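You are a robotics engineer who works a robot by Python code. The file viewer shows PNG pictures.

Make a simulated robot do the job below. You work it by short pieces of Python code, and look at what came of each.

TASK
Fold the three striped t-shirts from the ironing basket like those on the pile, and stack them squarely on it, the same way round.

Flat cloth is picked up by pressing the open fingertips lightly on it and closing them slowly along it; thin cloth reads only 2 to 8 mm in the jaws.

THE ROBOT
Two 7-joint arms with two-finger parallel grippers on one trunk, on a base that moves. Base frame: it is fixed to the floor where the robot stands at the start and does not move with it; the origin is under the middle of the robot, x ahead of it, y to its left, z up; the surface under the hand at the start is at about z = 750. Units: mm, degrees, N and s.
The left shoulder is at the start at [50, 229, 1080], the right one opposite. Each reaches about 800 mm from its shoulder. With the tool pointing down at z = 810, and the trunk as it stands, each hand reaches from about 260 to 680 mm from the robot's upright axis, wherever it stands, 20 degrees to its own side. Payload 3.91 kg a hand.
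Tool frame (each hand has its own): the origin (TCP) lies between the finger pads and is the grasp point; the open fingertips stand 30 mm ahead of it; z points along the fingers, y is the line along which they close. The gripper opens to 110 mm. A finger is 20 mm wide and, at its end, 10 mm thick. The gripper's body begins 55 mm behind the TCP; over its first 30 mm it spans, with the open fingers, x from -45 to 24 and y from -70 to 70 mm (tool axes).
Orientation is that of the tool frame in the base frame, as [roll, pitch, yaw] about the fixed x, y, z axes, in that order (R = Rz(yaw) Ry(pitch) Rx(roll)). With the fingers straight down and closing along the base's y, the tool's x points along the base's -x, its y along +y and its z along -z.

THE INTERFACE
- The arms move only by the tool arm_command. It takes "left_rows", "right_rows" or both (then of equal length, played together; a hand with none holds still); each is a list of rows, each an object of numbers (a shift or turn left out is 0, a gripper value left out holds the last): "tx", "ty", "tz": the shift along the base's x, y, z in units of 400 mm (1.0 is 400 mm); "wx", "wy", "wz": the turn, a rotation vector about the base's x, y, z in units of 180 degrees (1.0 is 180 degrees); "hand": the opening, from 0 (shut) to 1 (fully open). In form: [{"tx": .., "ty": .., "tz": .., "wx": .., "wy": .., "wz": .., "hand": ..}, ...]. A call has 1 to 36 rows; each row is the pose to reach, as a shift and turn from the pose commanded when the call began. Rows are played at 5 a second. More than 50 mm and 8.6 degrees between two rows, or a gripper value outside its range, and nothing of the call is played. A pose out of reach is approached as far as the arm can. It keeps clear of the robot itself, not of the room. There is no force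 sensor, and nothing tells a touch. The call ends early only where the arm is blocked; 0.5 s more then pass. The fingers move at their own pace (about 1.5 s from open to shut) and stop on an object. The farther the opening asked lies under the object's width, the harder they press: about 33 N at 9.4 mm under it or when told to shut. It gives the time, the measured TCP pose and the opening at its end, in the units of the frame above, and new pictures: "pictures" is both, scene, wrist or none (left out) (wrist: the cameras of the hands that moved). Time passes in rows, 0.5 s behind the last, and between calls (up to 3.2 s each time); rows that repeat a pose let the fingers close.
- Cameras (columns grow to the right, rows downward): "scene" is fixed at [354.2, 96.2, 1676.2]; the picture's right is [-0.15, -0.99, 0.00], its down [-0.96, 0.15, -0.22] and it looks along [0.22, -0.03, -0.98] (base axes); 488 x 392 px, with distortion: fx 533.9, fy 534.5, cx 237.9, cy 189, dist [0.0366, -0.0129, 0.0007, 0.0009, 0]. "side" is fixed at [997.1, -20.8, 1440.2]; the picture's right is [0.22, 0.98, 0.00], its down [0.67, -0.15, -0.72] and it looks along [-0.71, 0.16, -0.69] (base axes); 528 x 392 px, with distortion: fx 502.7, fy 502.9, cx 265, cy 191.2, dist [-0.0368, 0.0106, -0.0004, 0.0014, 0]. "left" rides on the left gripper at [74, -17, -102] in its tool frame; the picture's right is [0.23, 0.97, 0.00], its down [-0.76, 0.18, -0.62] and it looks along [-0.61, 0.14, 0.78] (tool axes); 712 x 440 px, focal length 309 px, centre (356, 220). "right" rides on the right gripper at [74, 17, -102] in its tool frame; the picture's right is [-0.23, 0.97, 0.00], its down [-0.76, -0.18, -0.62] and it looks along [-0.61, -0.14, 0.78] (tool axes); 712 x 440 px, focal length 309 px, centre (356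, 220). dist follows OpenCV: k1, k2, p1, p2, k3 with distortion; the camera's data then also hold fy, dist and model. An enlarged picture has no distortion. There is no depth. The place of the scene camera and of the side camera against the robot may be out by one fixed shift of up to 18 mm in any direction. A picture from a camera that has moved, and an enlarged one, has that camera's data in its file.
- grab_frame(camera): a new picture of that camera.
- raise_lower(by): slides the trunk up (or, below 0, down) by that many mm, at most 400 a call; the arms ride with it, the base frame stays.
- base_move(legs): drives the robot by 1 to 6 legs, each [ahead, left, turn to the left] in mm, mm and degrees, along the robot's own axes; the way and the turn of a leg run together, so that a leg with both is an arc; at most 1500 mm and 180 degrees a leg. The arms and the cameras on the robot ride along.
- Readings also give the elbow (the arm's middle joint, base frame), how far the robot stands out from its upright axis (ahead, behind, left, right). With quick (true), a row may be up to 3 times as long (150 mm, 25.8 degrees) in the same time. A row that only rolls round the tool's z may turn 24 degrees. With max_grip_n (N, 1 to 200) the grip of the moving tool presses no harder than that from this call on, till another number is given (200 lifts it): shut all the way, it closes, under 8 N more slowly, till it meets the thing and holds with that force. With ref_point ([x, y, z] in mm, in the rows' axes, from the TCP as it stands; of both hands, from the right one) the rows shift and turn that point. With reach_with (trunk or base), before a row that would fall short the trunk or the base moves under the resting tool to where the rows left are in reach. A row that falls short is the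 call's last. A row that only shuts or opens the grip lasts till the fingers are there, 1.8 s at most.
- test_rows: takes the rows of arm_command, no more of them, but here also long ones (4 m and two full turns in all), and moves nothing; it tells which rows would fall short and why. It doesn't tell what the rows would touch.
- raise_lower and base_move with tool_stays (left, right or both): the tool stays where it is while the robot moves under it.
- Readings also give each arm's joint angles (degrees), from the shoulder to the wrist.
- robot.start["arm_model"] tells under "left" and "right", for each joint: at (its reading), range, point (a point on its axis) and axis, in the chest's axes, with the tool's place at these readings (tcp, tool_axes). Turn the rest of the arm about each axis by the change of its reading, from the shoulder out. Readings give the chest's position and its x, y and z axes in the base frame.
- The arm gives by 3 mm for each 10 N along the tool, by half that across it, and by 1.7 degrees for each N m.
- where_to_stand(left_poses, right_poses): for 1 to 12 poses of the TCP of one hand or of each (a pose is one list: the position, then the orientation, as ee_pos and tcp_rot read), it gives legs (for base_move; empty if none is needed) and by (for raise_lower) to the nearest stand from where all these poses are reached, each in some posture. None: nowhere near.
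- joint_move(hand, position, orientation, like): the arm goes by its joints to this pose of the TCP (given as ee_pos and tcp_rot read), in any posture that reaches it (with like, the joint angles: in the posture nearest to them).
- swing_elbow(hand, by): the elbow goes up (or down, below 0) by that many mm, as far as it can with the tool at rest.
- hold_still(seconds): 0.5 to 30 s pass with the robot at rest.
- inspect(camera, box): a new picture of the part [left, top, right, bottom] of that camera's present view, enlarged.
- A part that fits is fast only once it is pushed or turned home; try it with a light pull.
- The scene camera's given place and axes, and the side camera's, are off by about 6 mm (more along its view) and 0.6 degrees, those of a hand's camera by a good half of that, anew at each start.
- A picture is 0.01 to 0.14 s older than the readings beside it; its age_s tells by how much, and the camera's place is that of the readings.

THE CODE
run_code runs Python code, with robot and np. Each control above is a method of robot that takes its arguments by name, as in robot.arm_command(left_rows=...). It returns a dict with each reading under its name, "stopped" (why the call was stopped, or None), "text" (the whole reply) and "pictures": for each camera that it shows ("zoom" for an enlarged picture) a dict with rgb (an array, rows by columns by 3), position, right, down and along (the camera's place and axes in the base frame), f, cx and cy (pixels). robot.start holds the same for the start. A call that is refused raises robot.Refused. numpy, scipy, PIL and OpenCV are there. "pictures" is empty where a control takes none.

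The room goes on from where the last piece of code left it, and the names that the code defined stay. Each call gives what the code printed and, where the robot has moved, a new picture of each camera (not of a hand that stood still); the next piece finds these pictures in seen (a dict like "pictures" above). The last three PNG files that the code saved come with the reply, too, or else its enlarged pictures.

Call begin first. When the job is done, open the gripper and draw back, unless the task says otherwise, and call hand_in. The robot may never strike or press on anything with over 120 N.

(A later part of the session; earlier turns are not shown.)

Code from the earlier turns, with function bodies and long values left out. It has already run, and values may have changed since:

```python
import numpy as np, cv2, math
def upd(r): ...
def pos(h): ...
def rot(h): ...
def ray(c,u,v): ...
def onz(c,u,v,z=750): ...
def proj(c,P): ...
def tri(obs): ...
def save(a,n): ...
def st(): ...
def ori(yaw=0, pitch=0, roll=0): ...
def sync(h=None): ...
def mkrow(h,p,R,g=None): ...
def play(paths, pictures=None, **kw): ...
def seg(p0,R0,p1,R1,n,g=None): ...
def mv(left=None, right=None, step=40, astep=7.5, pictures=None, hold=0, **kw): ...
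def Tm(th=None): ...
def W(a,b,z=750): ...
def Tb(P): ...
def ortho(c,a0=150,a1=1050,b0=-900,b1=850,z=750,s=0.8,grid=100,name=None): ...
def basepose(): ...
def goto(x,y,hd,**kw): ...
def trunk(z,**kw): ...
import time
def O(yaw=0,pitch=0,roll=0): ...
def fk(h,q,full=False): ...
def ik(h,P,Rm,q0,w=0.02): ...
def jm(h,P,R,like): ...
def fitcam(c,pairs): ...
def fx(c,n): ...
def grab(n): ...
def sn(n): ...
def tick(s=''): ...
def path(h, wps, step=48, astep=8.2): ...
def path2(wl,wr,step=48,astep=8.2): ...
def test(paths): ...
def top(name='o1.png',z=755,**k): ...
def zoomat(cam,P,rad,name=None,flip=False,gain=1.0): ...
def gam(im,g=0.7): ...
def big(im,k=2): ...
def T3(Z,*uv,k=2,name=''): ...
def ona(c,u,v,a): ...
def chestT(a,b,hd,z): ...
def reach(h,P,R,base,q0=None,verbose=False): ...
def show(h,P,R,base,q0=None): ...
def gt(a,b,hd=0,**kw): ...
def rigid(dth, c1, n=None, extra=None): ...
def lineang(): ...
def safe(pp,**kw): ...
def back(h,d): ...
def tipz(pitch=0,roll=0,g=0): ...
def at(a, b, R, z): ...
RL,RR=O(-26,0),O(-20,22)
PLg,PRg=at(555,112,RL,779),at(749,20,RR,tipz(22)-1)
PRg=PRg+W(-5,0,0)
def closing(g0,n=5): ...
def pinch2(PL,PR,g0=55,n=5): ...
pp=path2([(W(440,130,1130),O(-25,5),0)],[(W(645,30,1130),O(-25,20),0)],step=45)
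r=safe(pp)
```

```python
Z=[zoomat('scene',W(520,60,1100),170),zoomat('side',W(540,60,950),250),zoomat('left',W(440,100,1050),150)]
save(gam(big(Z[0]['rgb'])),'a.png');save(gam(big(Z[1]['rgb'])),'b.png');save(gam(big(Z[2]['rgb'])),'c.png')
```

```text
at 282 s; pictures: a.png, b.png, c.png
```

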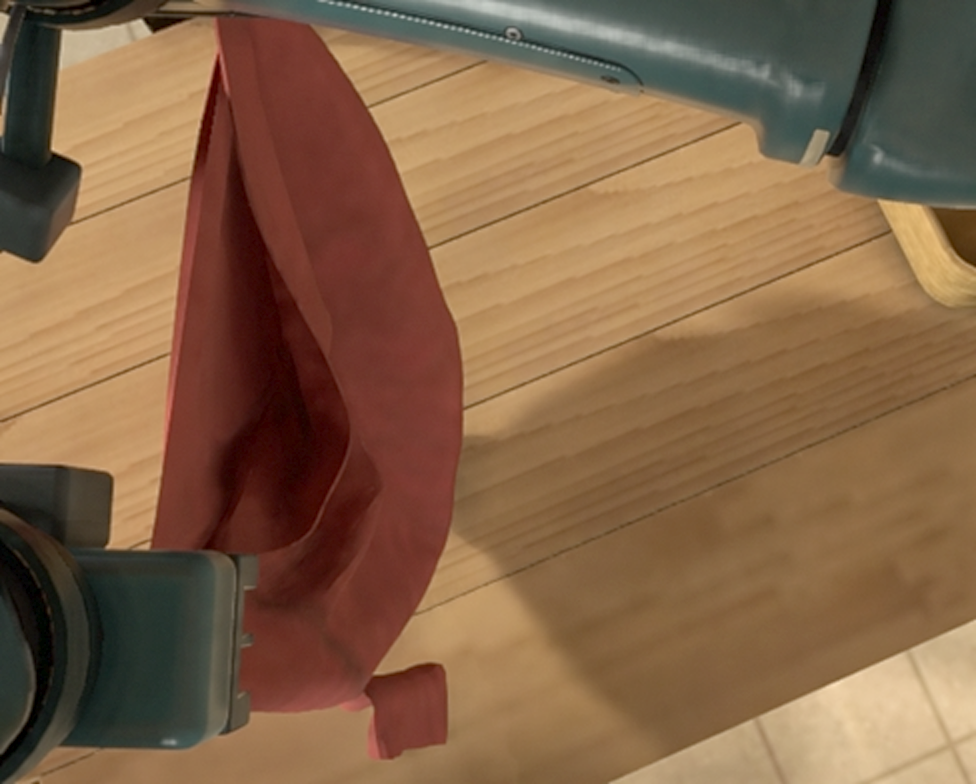

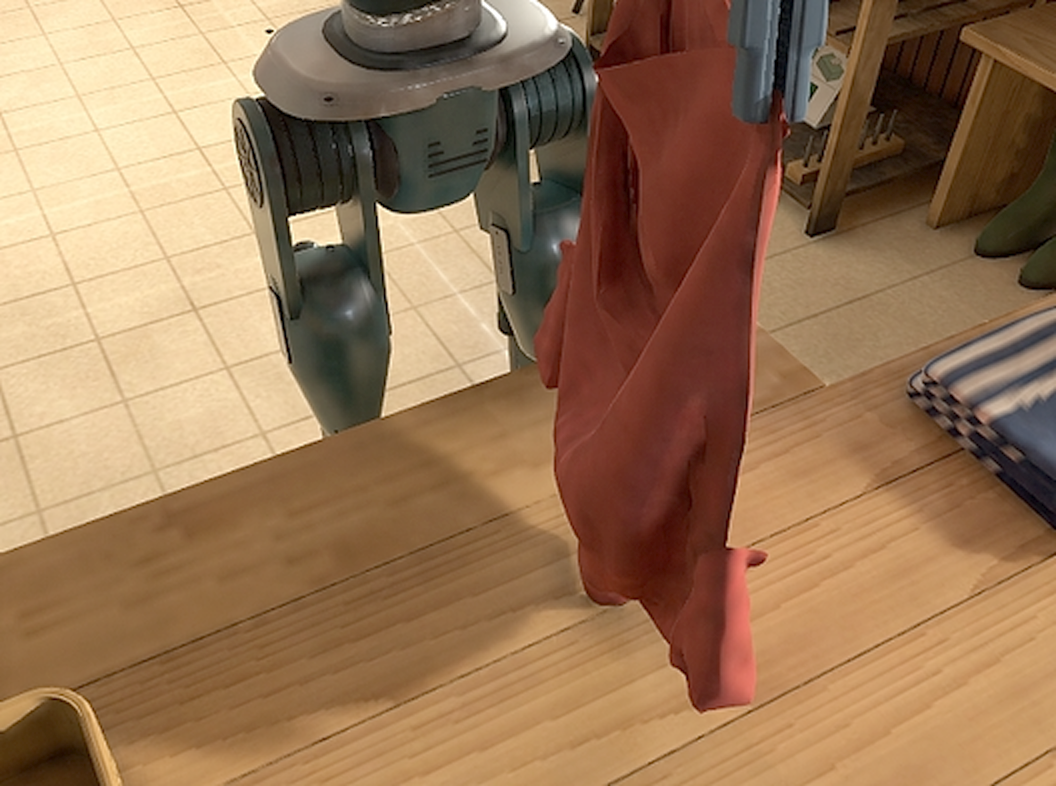

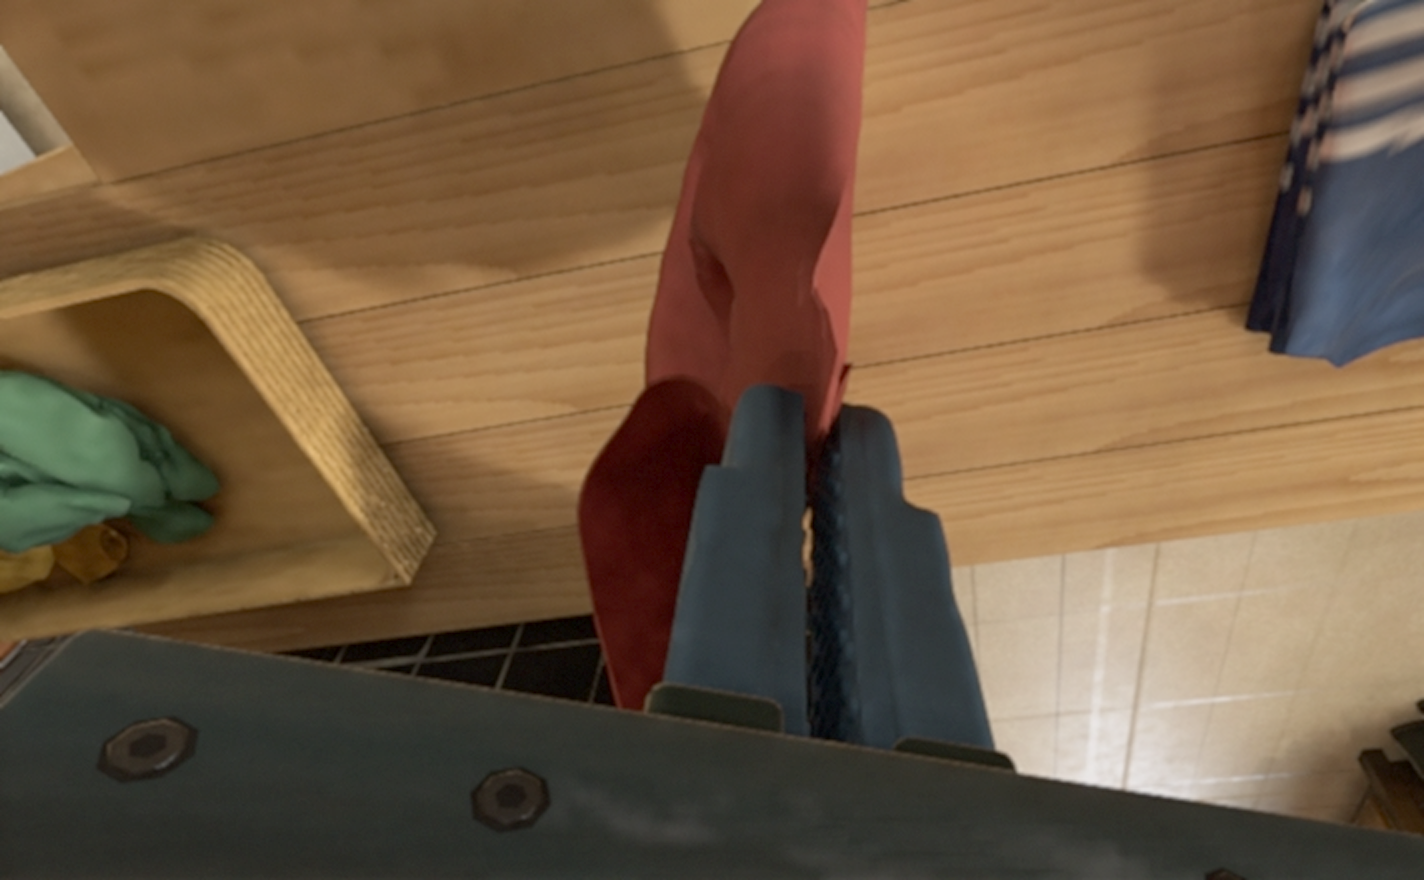

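```python
t0=time.time()
pp=path2([(W(440,10,1260),O(-15,5),0),(W(440,30,1200),O(-15,5),0),(W(420,280,930),O(-10,0),0)],[(W(655,-65,1260),O(-15,20),0),(W(655,-45,1200),O(-15,20),0),(W(640,230,930),O(-10,20),0)],step=42)
r=safe(pp); tick()
trunk(1160); tick()
pp=path2([(W(420,335,800),O(-10,0),0),(None,None,40),(W(400,400,1050),O(-20,0),60)],[(W(640,285,800),O(-10,20),0),(None,None,40),(W(600,200,1000),O(0,10),60)],step=45)
r=safe(pp); tick()
r=safe({'right':path('right',[(W(480,-330,1020),O(20,0),60)])}); tick()
top();
```

```text
sim 286.2 wall 43 | L [422.5 275.1 933. ] 4.5 R [639.8 227.8 931.1] 4.0
 sim 288.3 wall 65 | L [421.5 276.2 821. ] 4.5 R [639.2 227.  820.6] 4.0
NOT PLAYED: right hand would fall short: row 2, 3 (row 2: joint 2 at its end (1 is at the shoulder); short by 7.0 mm and 0.0 degrees; another posture of the arm reaches the last pose; with reach_with the robot looks for a place from which the rows are in reach)
 sim 288.3 wall 65 | L [421.5 276.2 821. ] 4.5 R [639.2 227.  820.6] 4.0
 sim 291.3 wall 95 | L [421.3 275.9 822. ] 4.5 R [ 479.9 -328.5 1019.3] 60.1
at 291 s; pictures: scene, right, left, side, o1.png
```

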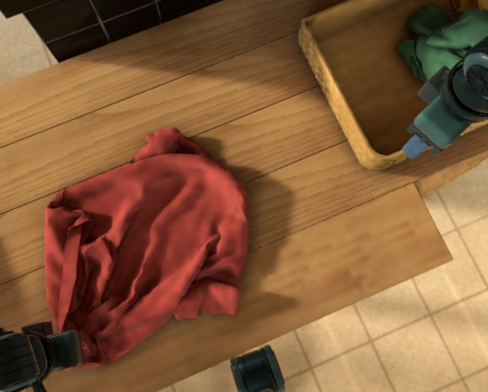

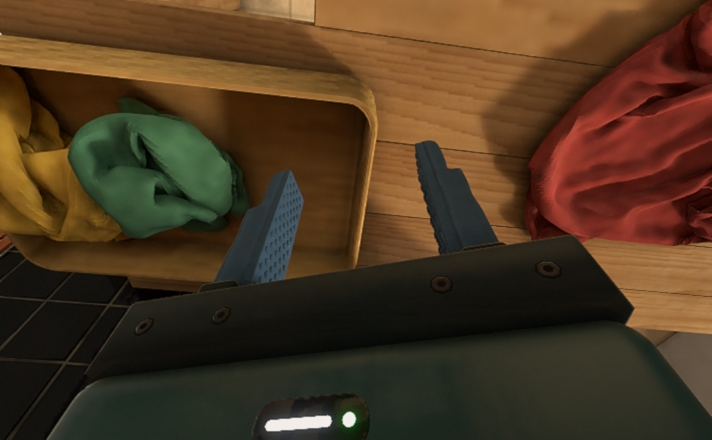

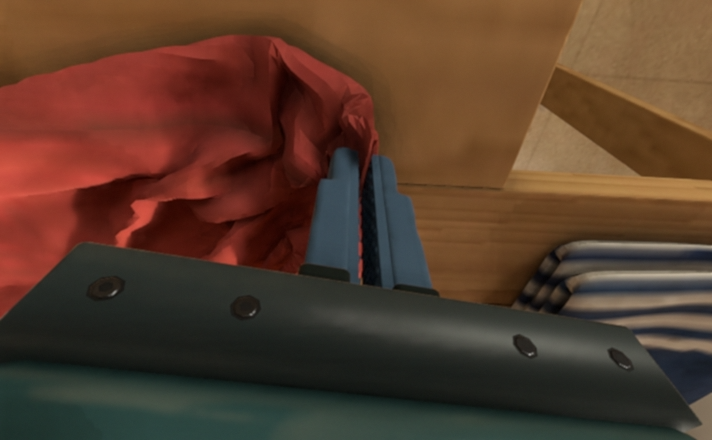

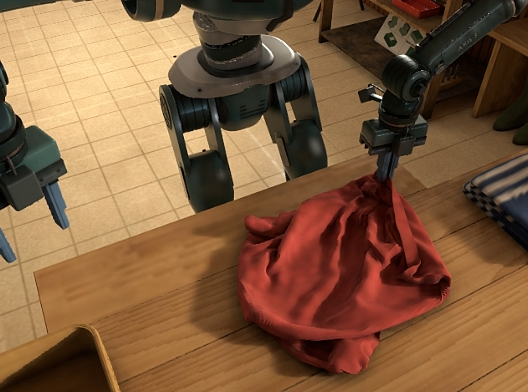

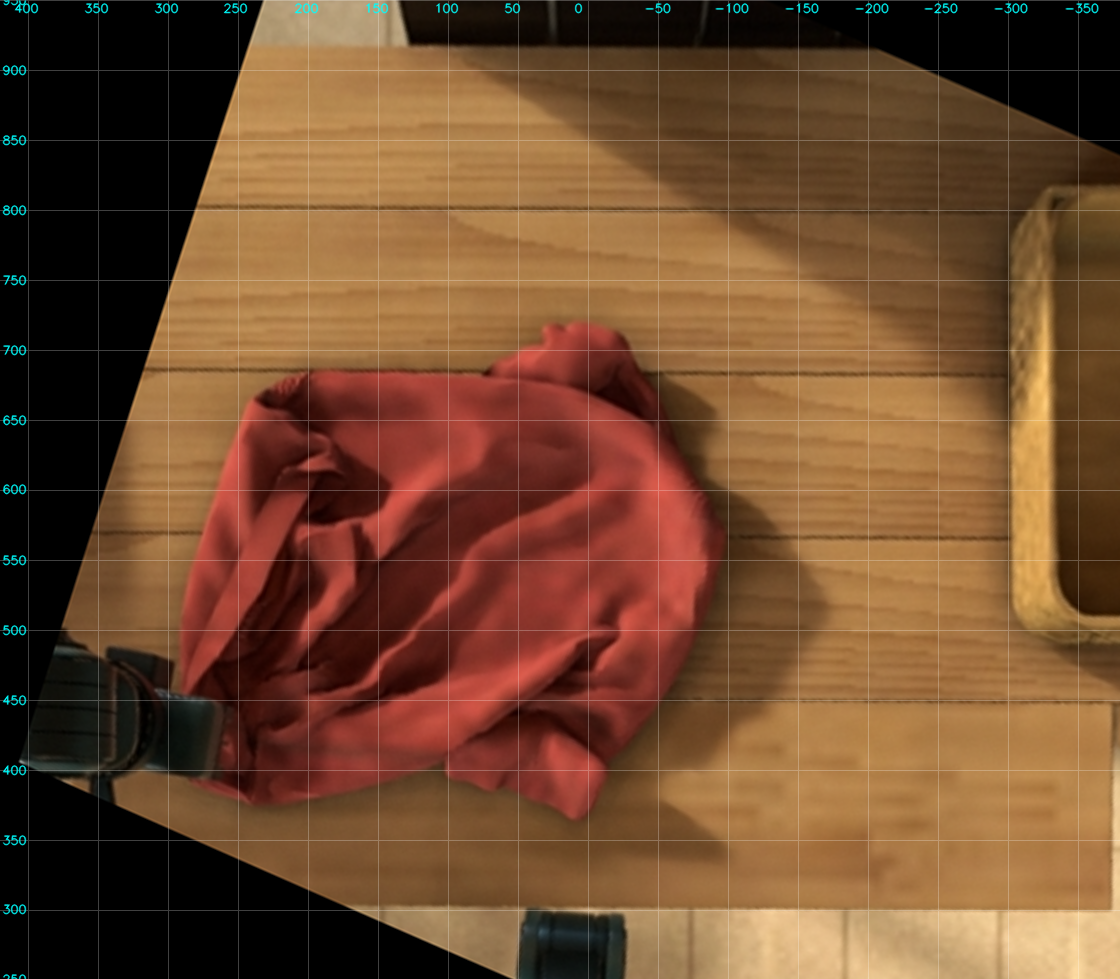

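```python
t0=time.time()
def safe(pp,**kw):
    a={h+'_rows':[mkrow(h,*w) for w in pl[:36]] for h,pl in pp.items()}
    tx=robot.test_rows(**a)['text']
    if 'short' in tx: raise RuntimeError('NOT PLAYED: '+tx)
    r=play(pp,**kw)
    if r.get('bad'): raise RuntimeError('OFF PATH')
    return r
r=safe(path2([(W(421,280,830),None,40),(W(400,400,1050),O(-20,0),60)],[(None,None,60),(W(480,-250,930),O(70,20),60)])); tick()
Z=[zoomat('scene',W(540,0,770),200),zoomat('side',W(540,0,770),170),zoomat('right',W(540,-30,770),160)]
save(gam(big(Z[0]['rgb'])),'a.png');save(gam(big(Z[1]['rgb'])),'b.png');save(gam(big(Z[2]['rgb'])),'c.png')
```

```text
sim 293.4 wall 16 | L [ 400.7  399.6 1049.7] 60.3 R [ 480.4 -250.2  931.6] 60.1
at 293 s; pictures: scene, right, left, side, a.png, b.png, c.png
```

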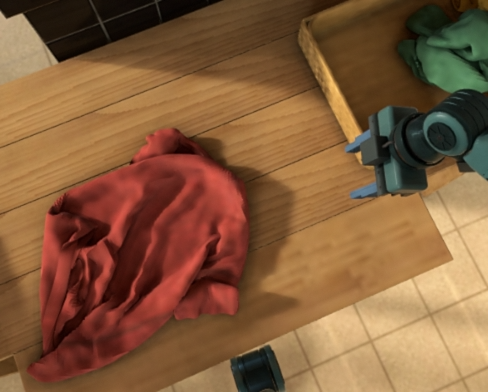

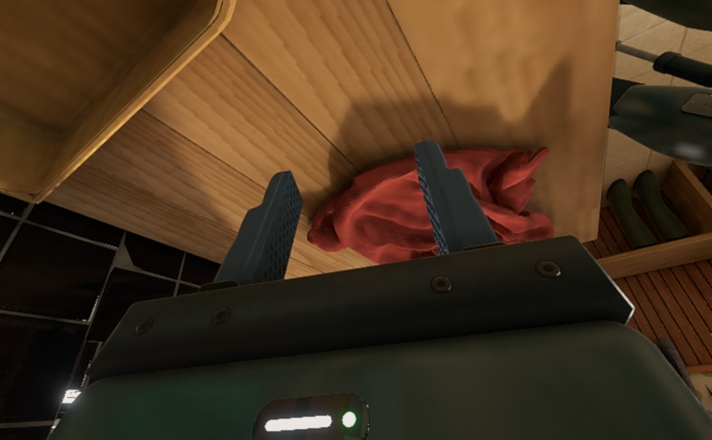

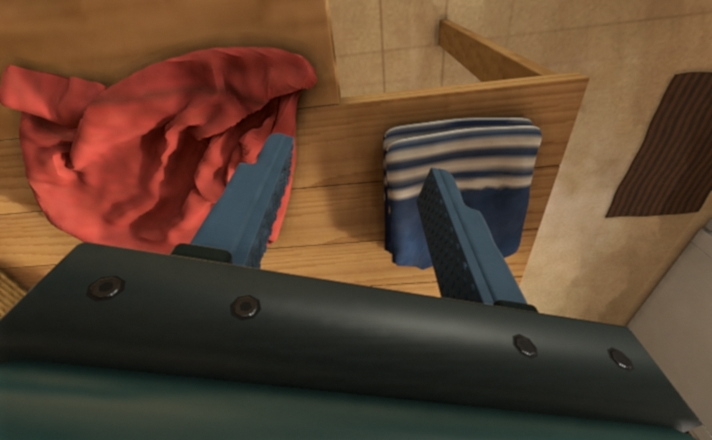

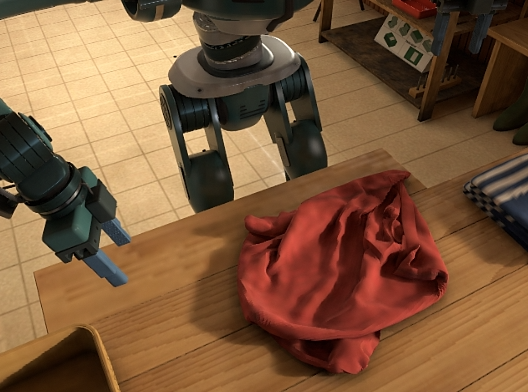

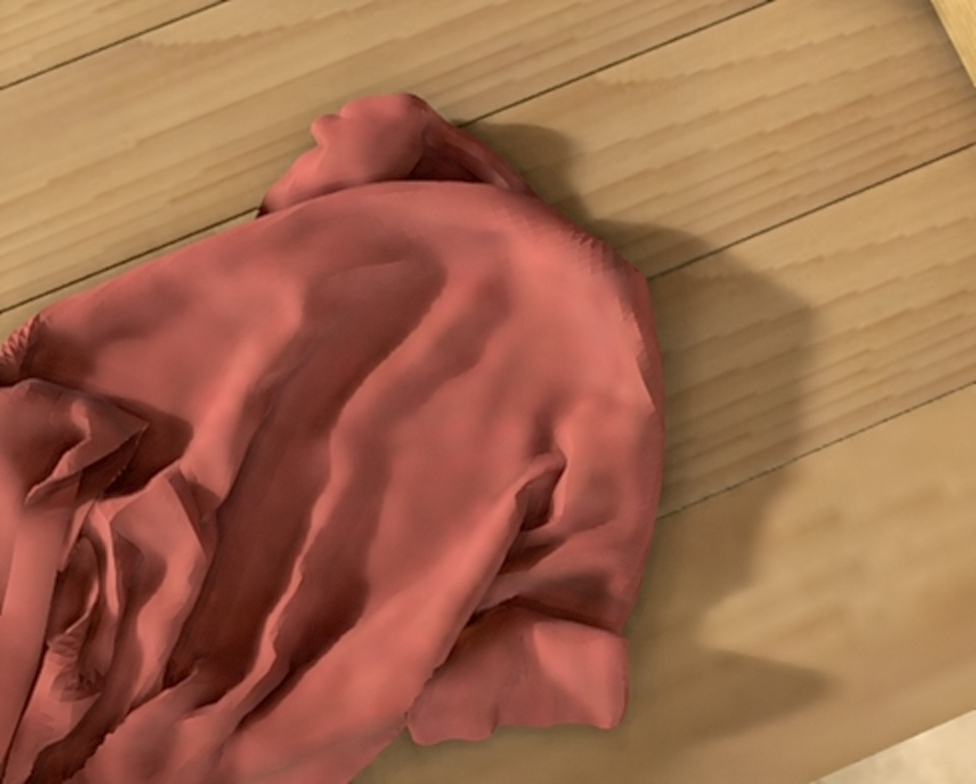

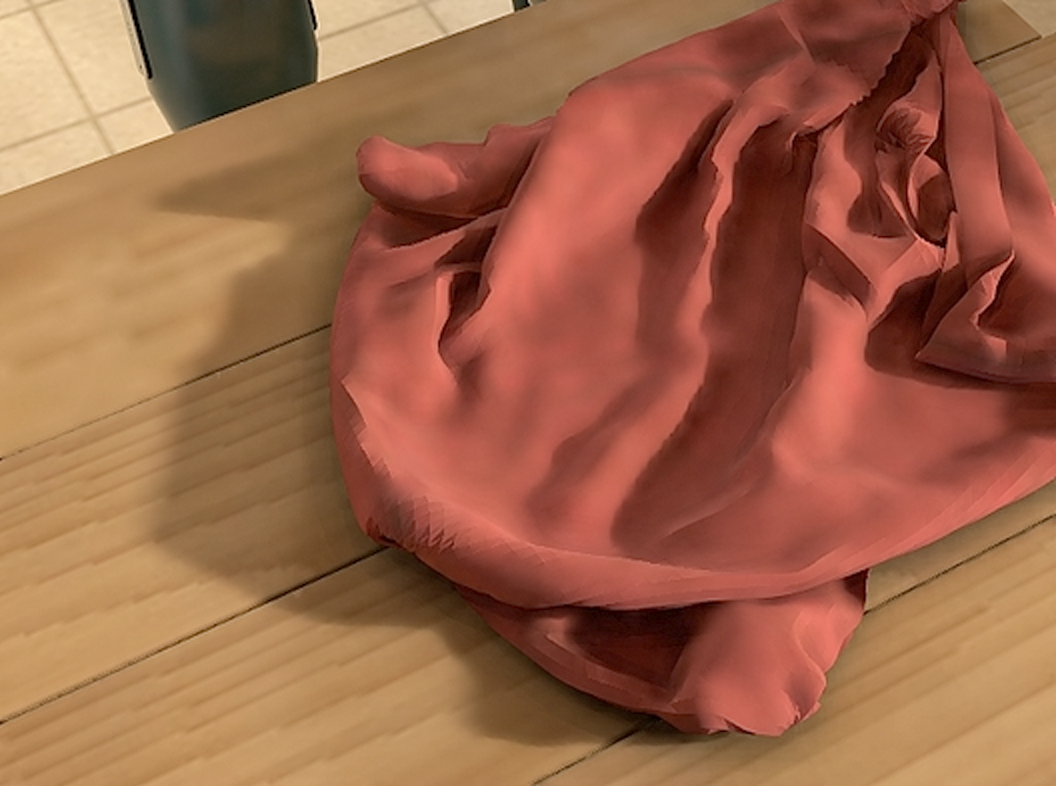

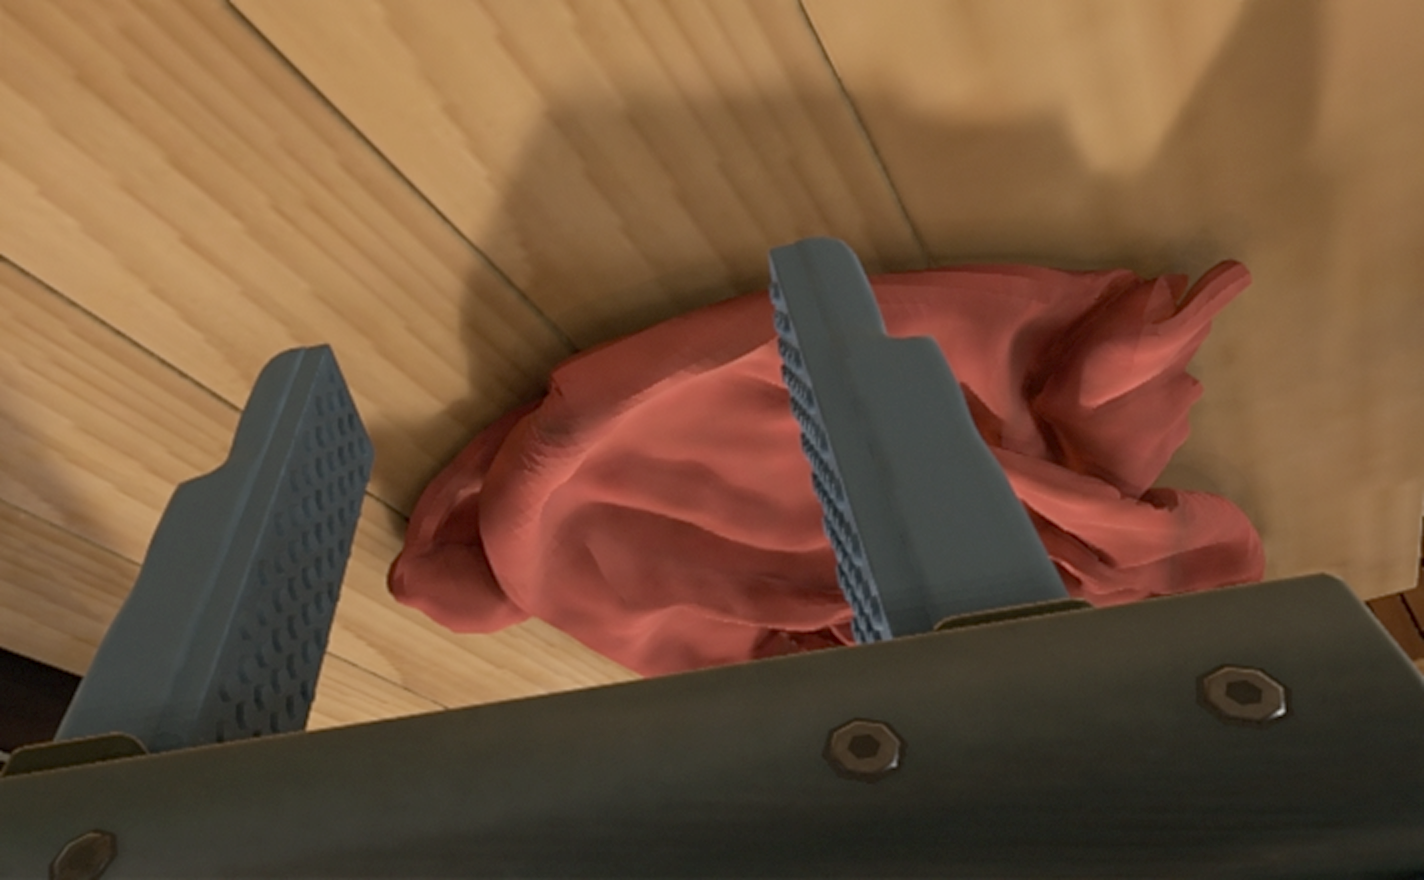

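```python
t0=time.time()
T3(Z,(615,722),(365,145),(1240,265),name='tip')
T3(Z,(545,622),(455,190),(1080,400),name='base')
T3(Z,(490,735),(495,130),(1195,380),name='mid')
```

```text
tip [364.8   6.3 759.5] [0.6 1.3 1. ]
base [423.8  21.8 776.4] [3.1 3.5 0.6]
mid [384.4  67.6 758.5] [2.  2.8 1.1]
at 293 s; pictures: none, as the robot has not moved
```

```python
t0=time.time()
def closerows(g0): return [(None,None,g0*0.45),(None,None,0)]
r=safe({'right':path('right',[(W(392,8,880),O(10,0),50),(W(392,8,780),None,50,4)]+closerows(50))}); tick()
r=safe(path2([(None,None,70),(W(430,400,1000),O(-75,45),70)],[(W(430,20,950),O(10,0),0),(W(520,70,1290),O(20,20),0)])); tick()
```

```text
sim 302.0 wall 69 | L [ 400.3  399.9 1050. ] 60.3 R [391.   10.8 782.9] 8.4
 sim 305.2 wall 104 | L [431.1 398.8 999.8] 70.3 R [ 523.1   71.4 1290.7] 7.4
at 305 s; pictures: scene, right, left, side
```

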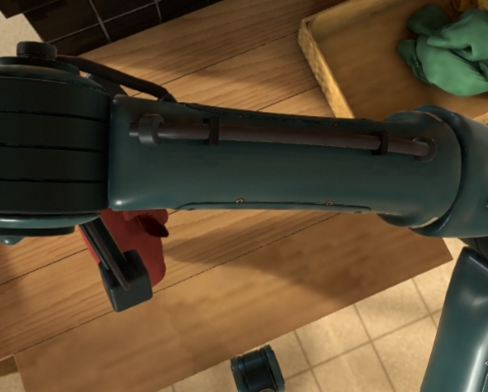

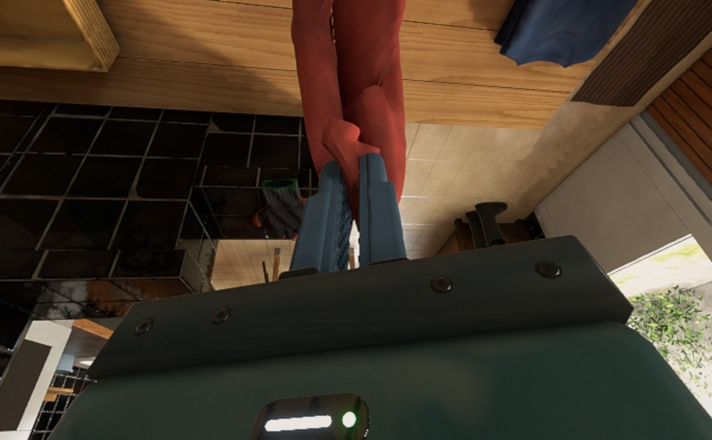

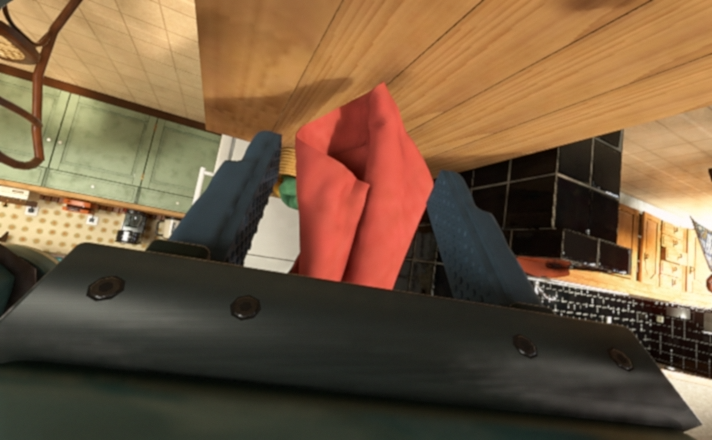

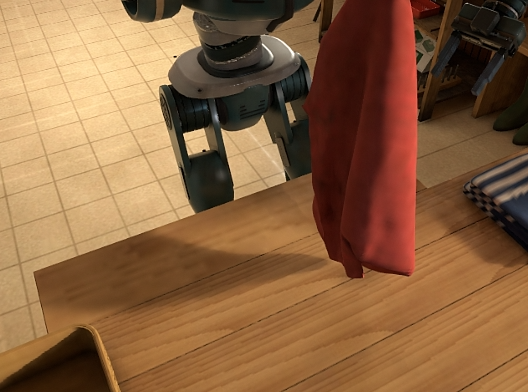

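```python
t0=time.time()
r=safe({'right':path('right',[(W(520,50,1290),O(-20,10),0),(W(520,20,1290),O(-90,0),0)],astep=8.4)}); tick(); st()
```

```text
sim 312.7 wall 69 | L [430.9 398.8 999.8] 70.3 R [ 520.2   19.8 1287.6] 7.1
clock 312.7
left_ee_pos [313.0, 496.7, 999.8]
left_tcp_rot [179.9, 44.9, 119.8]
left_opening 70.3
left_joint angles [112.4, 91.9, -118.4, 128.5, 118.8, -52.6, -50.8]
left_elbow [-40.5, 706.7, 1156.4]
right_ee_pos [497.3, 153.8, 1287.6]
right_tcp_rot [-179.7, 0.1, 104.8]
right_opening 7.1
right_joint angles [139.9, 24.5, -108.1, 75.2, 132.4, -106.3, 139.7]
right_elbow [364.3, -97.6, 1380.6]
robot x, y, heading [43.5, 169.9, 15.1]
chest position [42.2, 170.0, 1163.7]
trunk travel left (down, up) [-384.0, 119.0]
at 313 s; pictures: scene, right, side
```

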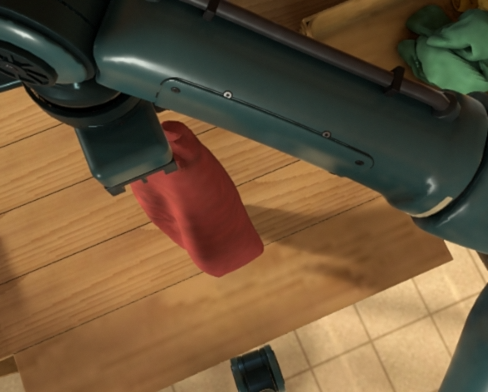

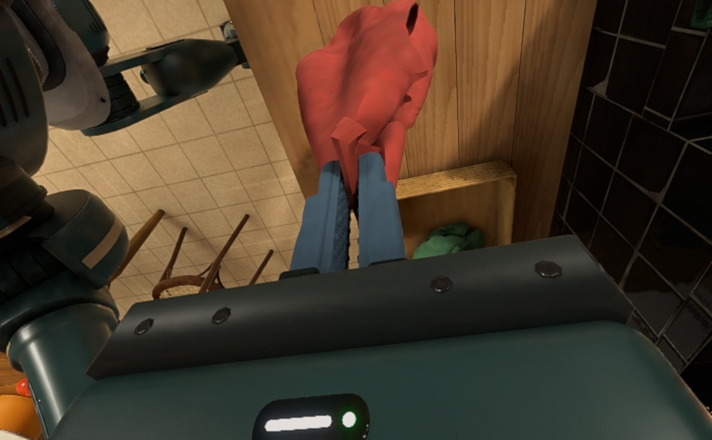

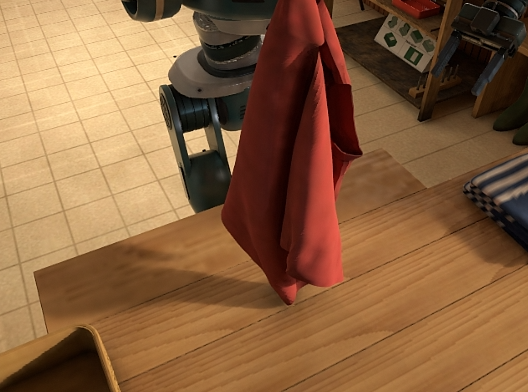

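```python
t0=time.time()
r=safe({'left':path('left',[(W(480,330,1030),O(-80,55),70)])}); tick()
Z=[zoomat('right',W(520,60,1000),150),zoomat('side',W(520,50,1000),230),zoomat('left',W(520,60,960),190)]
save(gam(big(Z[0]['rgb'])),'a.png');save(gam(big(Z[1]['rgb'])),'b.png');save(gam(big(Z[2]['rgb'])),'c.png')
```

```text
sim 317.4 wall 32 | L [ 481.7  329.6 1030.3] 70.3 R [ 519.5   20.5 1289.5] 7.1
at 318 s; pictures: scene, left, side, a.png, b.png, c.png
```

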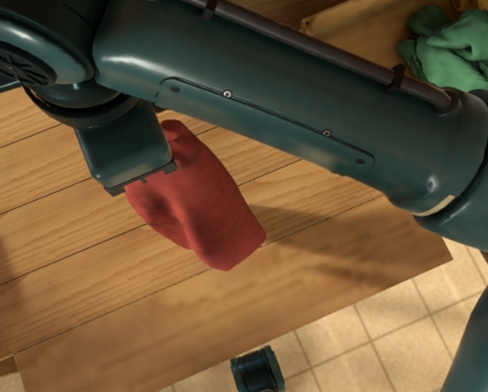

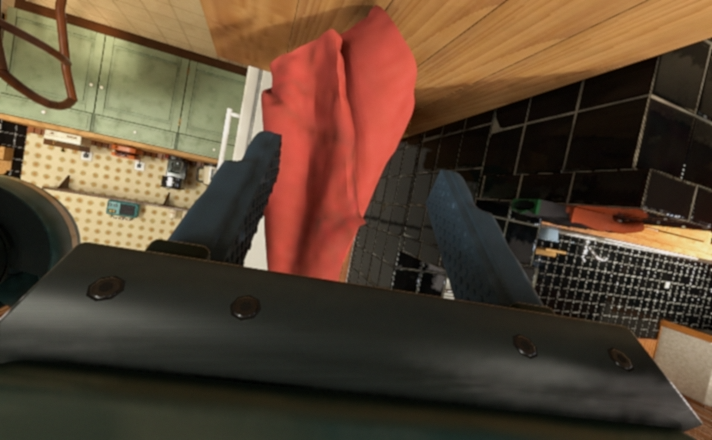

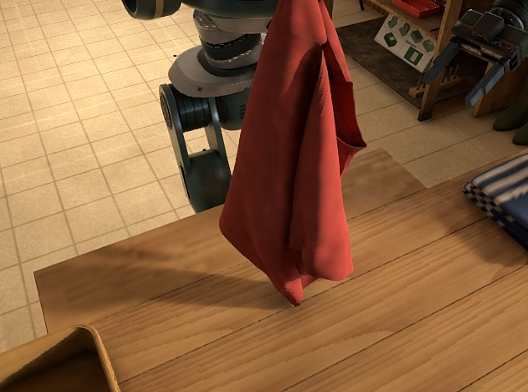

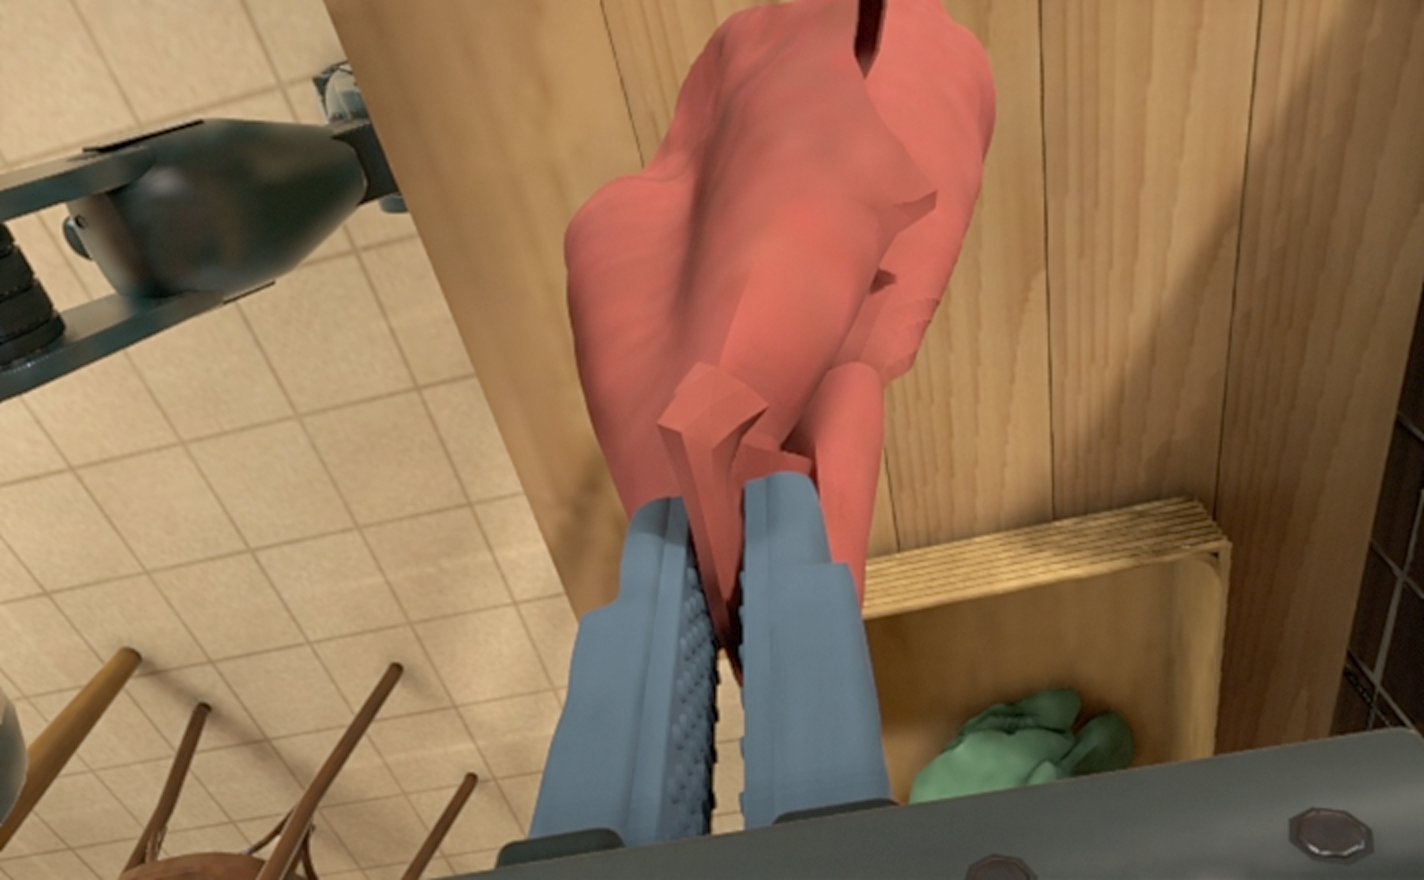

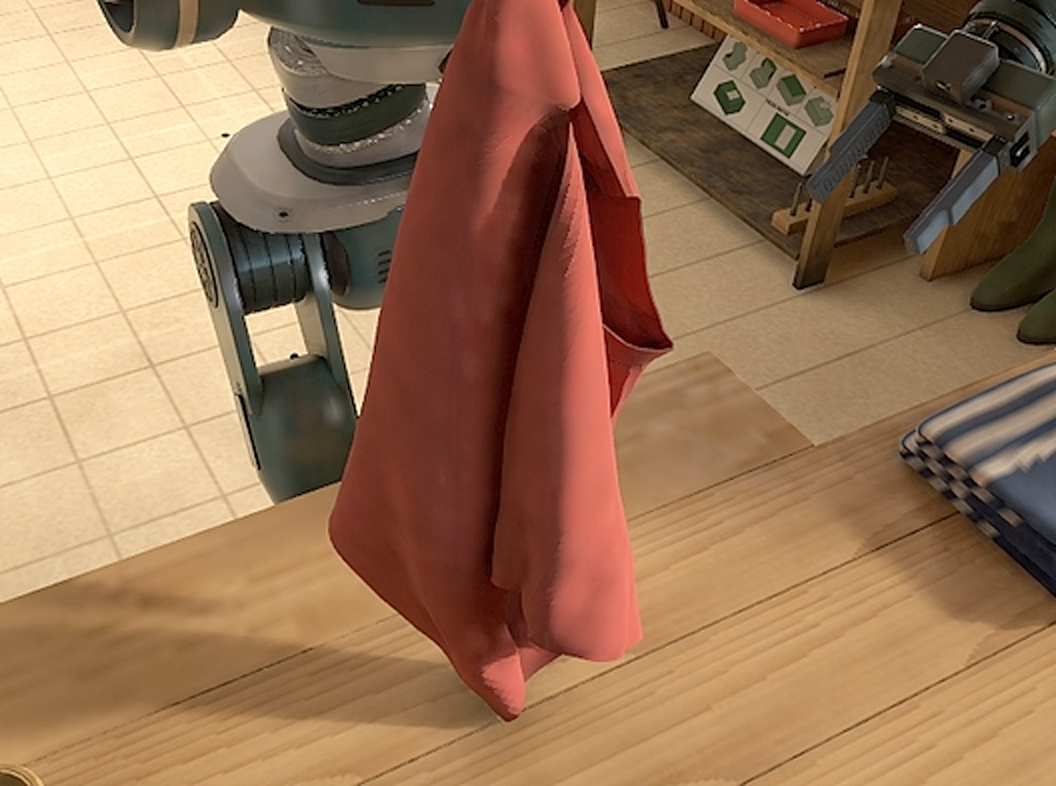

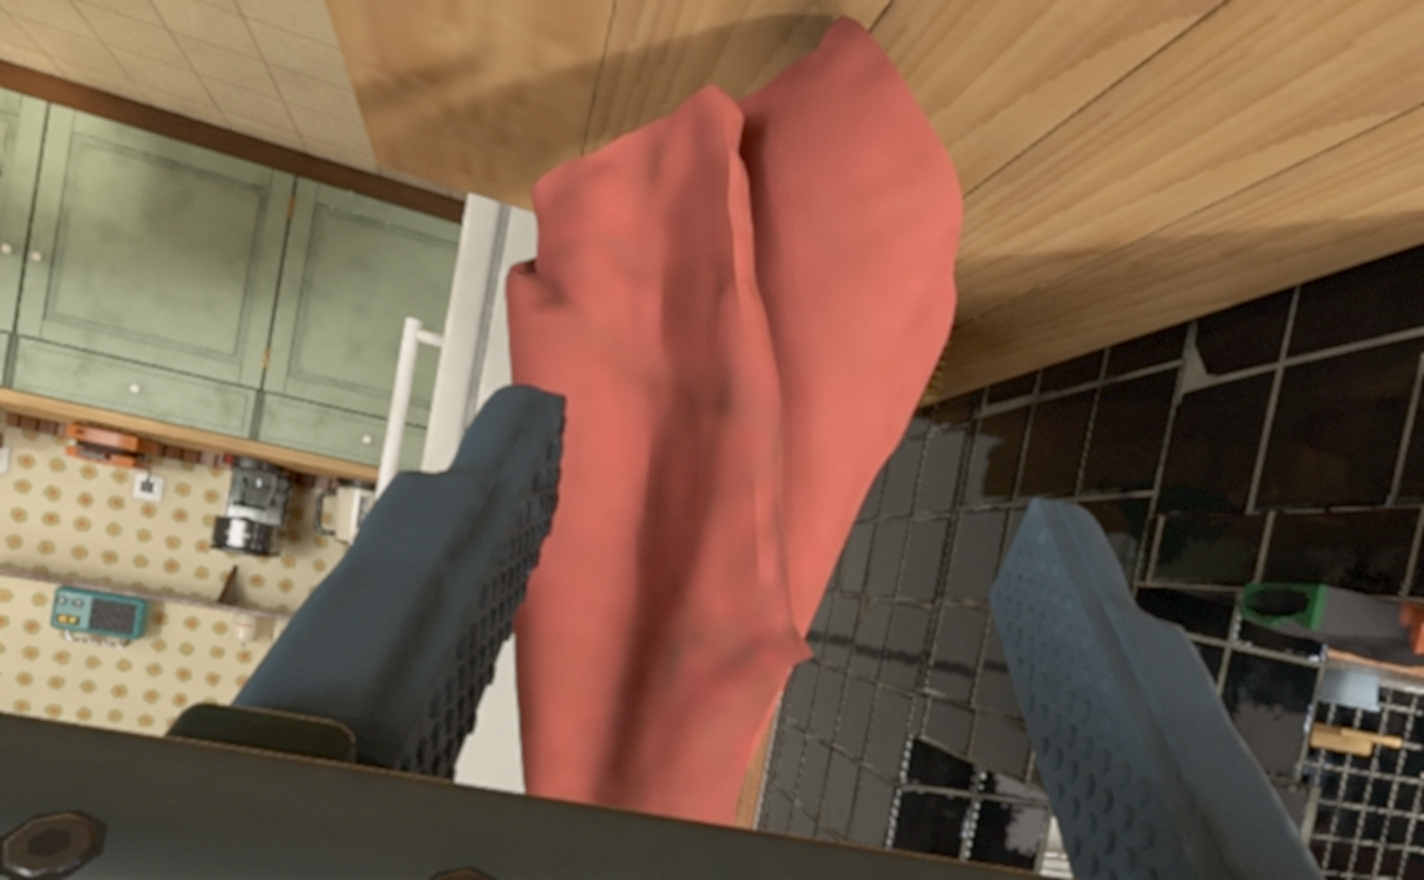

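```python
T3(Z,None,(672,348),(810,655),name='neck low')
T3(Z,(935,192),(640,198),None,name='neck up')
T3(Z,None,(612,420),(780,560),name='sh')
T3(Z,None,(612,420),(778,480),name='sh')
T3(Z,None,(612,420),(775,400),name='sh')
print(Tb(Z[2]['position']))
for uv in [(780,560),(778,480),(775,400),(760,300),(712,88),(535,185),(510,270)]:
    p,d=ray(Z[2],uv[0]/2,uv[1]/2); p=Tb(p); d=Tb(d)
    print(uv,[(p+d*(b-p[1])/d[1]).round() for b in (110,80,50)])
```

```text
neck low [ 575.9   78.5 1049.9] [0.9 0.9]
neck up [ 571.2   40.  1152.9] [4. 4.]
sh [ 567.6   47.2 1008.4] [3.3 3.3]
sh [548.5  68.2 978.7] [2.4 2.4]
sh [531.4  87.1 952.5] [7.1 7.1]
[ 443.5  450.8 1028. ]
(780, 560) [array([ 546.,  110., 1013.]), array([ 555.,   80., 1012.]), array([ 564.,   50., 1010.])]
(778, 480) [array([539., 110., 983.]), array([547.,  80., 979.]), array([556.,  50., 975.])]
(775, 400) [array([532., 110., 954.]), array([540.,  80., 947.]), array([547.,  50., 940.])]
(760, 300) [array([519., 110., 919.]), array([526.,  80., 909.]), array([532.,  50., 900.])]
(712, 88) [array([487., 110., 851.]), array([491.,  80., 836.]), array([495.,  50., 820.])]
(535, 185) [array([433., 110., 903.]), array([432.,  80., 892.]), array([432.,  50., 881.])]
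(510, 270) [array([430., 110., 934.]), array([429.,  80., 925.]), array([428.,  50., 917.])]
at 318 s; pictures: none, as the robot has not moved
```

```python
t0=time.time()
Rg=O(-130,62); d=Rg.apply([0,0,1]); Pg=W(552,68,988)
r=safe({'left':path('left',[(Pg-110*d,Rg,50),(Pg-30*d,Rg,50,4)])}); tick()
Z=[zoomat('side',Pg,110),zoomat('left',Pg,70)]; save(gam(big(Z[0]['rgb'])),'a.png'); save(gam(big(Z[1]['rgb'])),'b.png')
```

```text
sim 320.4 wall 25 | L [570.1  89.5 999.1] 50.4 R [ 519.3   20.6 1289.6] 7.0
at 321 s; pictures: scene, left, side, a.png, b.png
```

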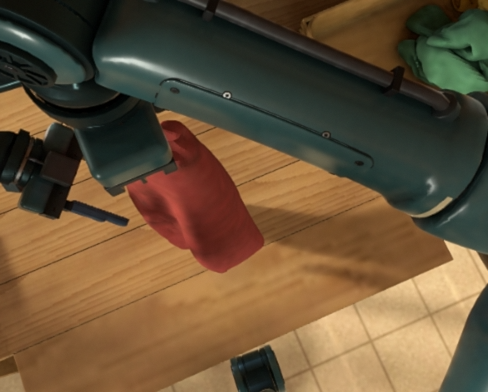

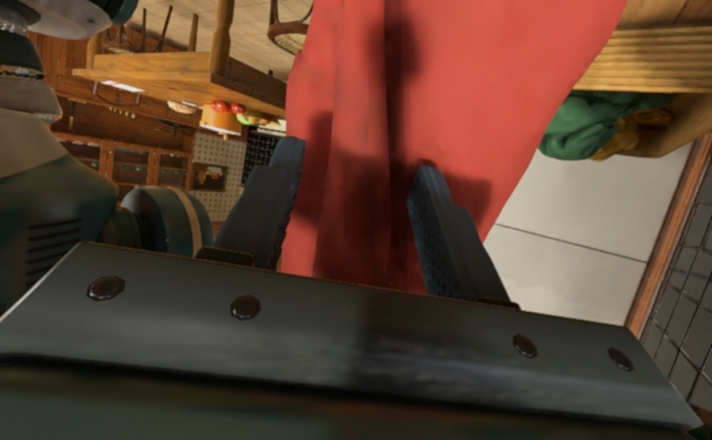

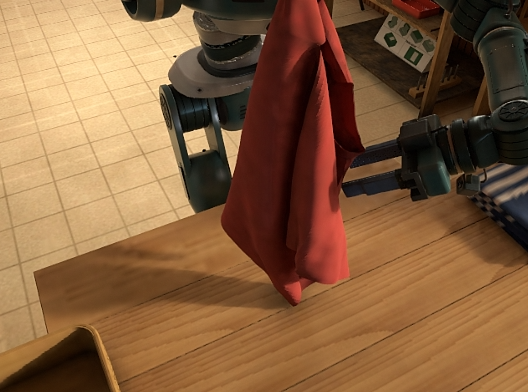

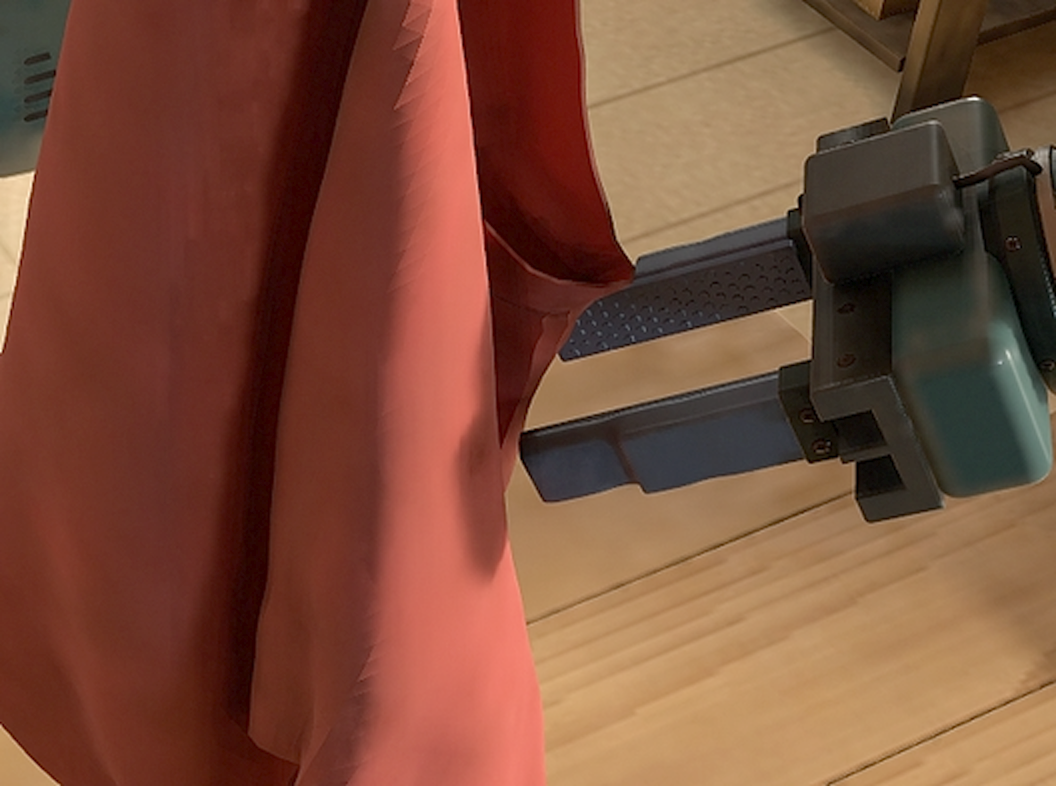

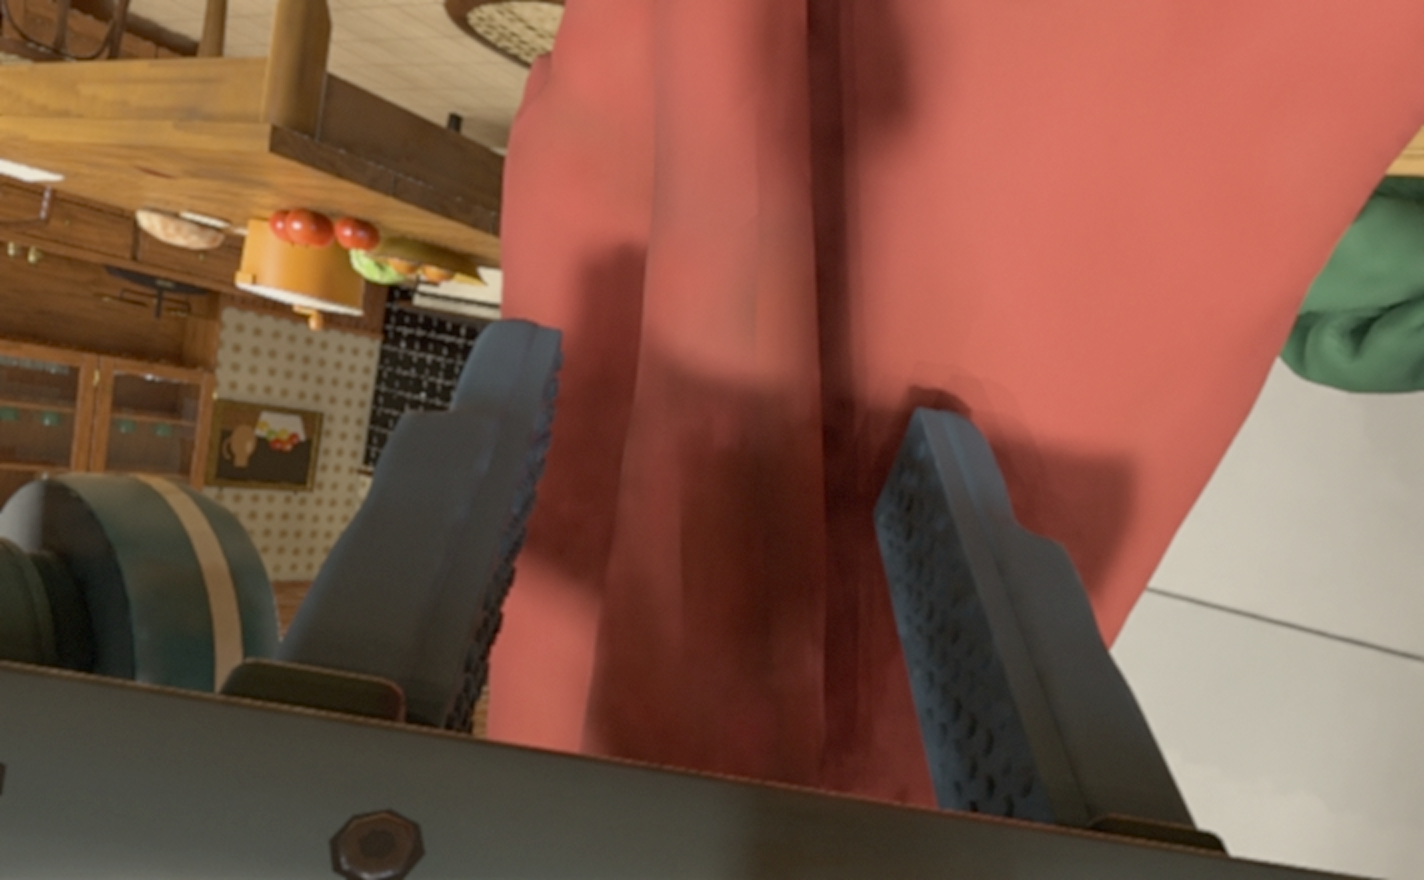

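```python
t0=time.time()
r=safe({'left':path('left',[(Pg-4*d+[0,0,3],Rg,44,3),(None,None,0)])}); tick()
Z=[zoomat('side',Pg,110),zoomat('left',Pg,70)]; save(gam(big(Z[0]['rgb'])),'a.png'); save(gam(big(Z[1]['rgb'])),'b.png')
```

```text
sim 322.6 wall 26 | L [554.5  71.7 991.2] 2.5 R [ 519.4   20.6 1289.5] 7.0
at 324 s; pictures: scene, left, side, a.png, b.png
```

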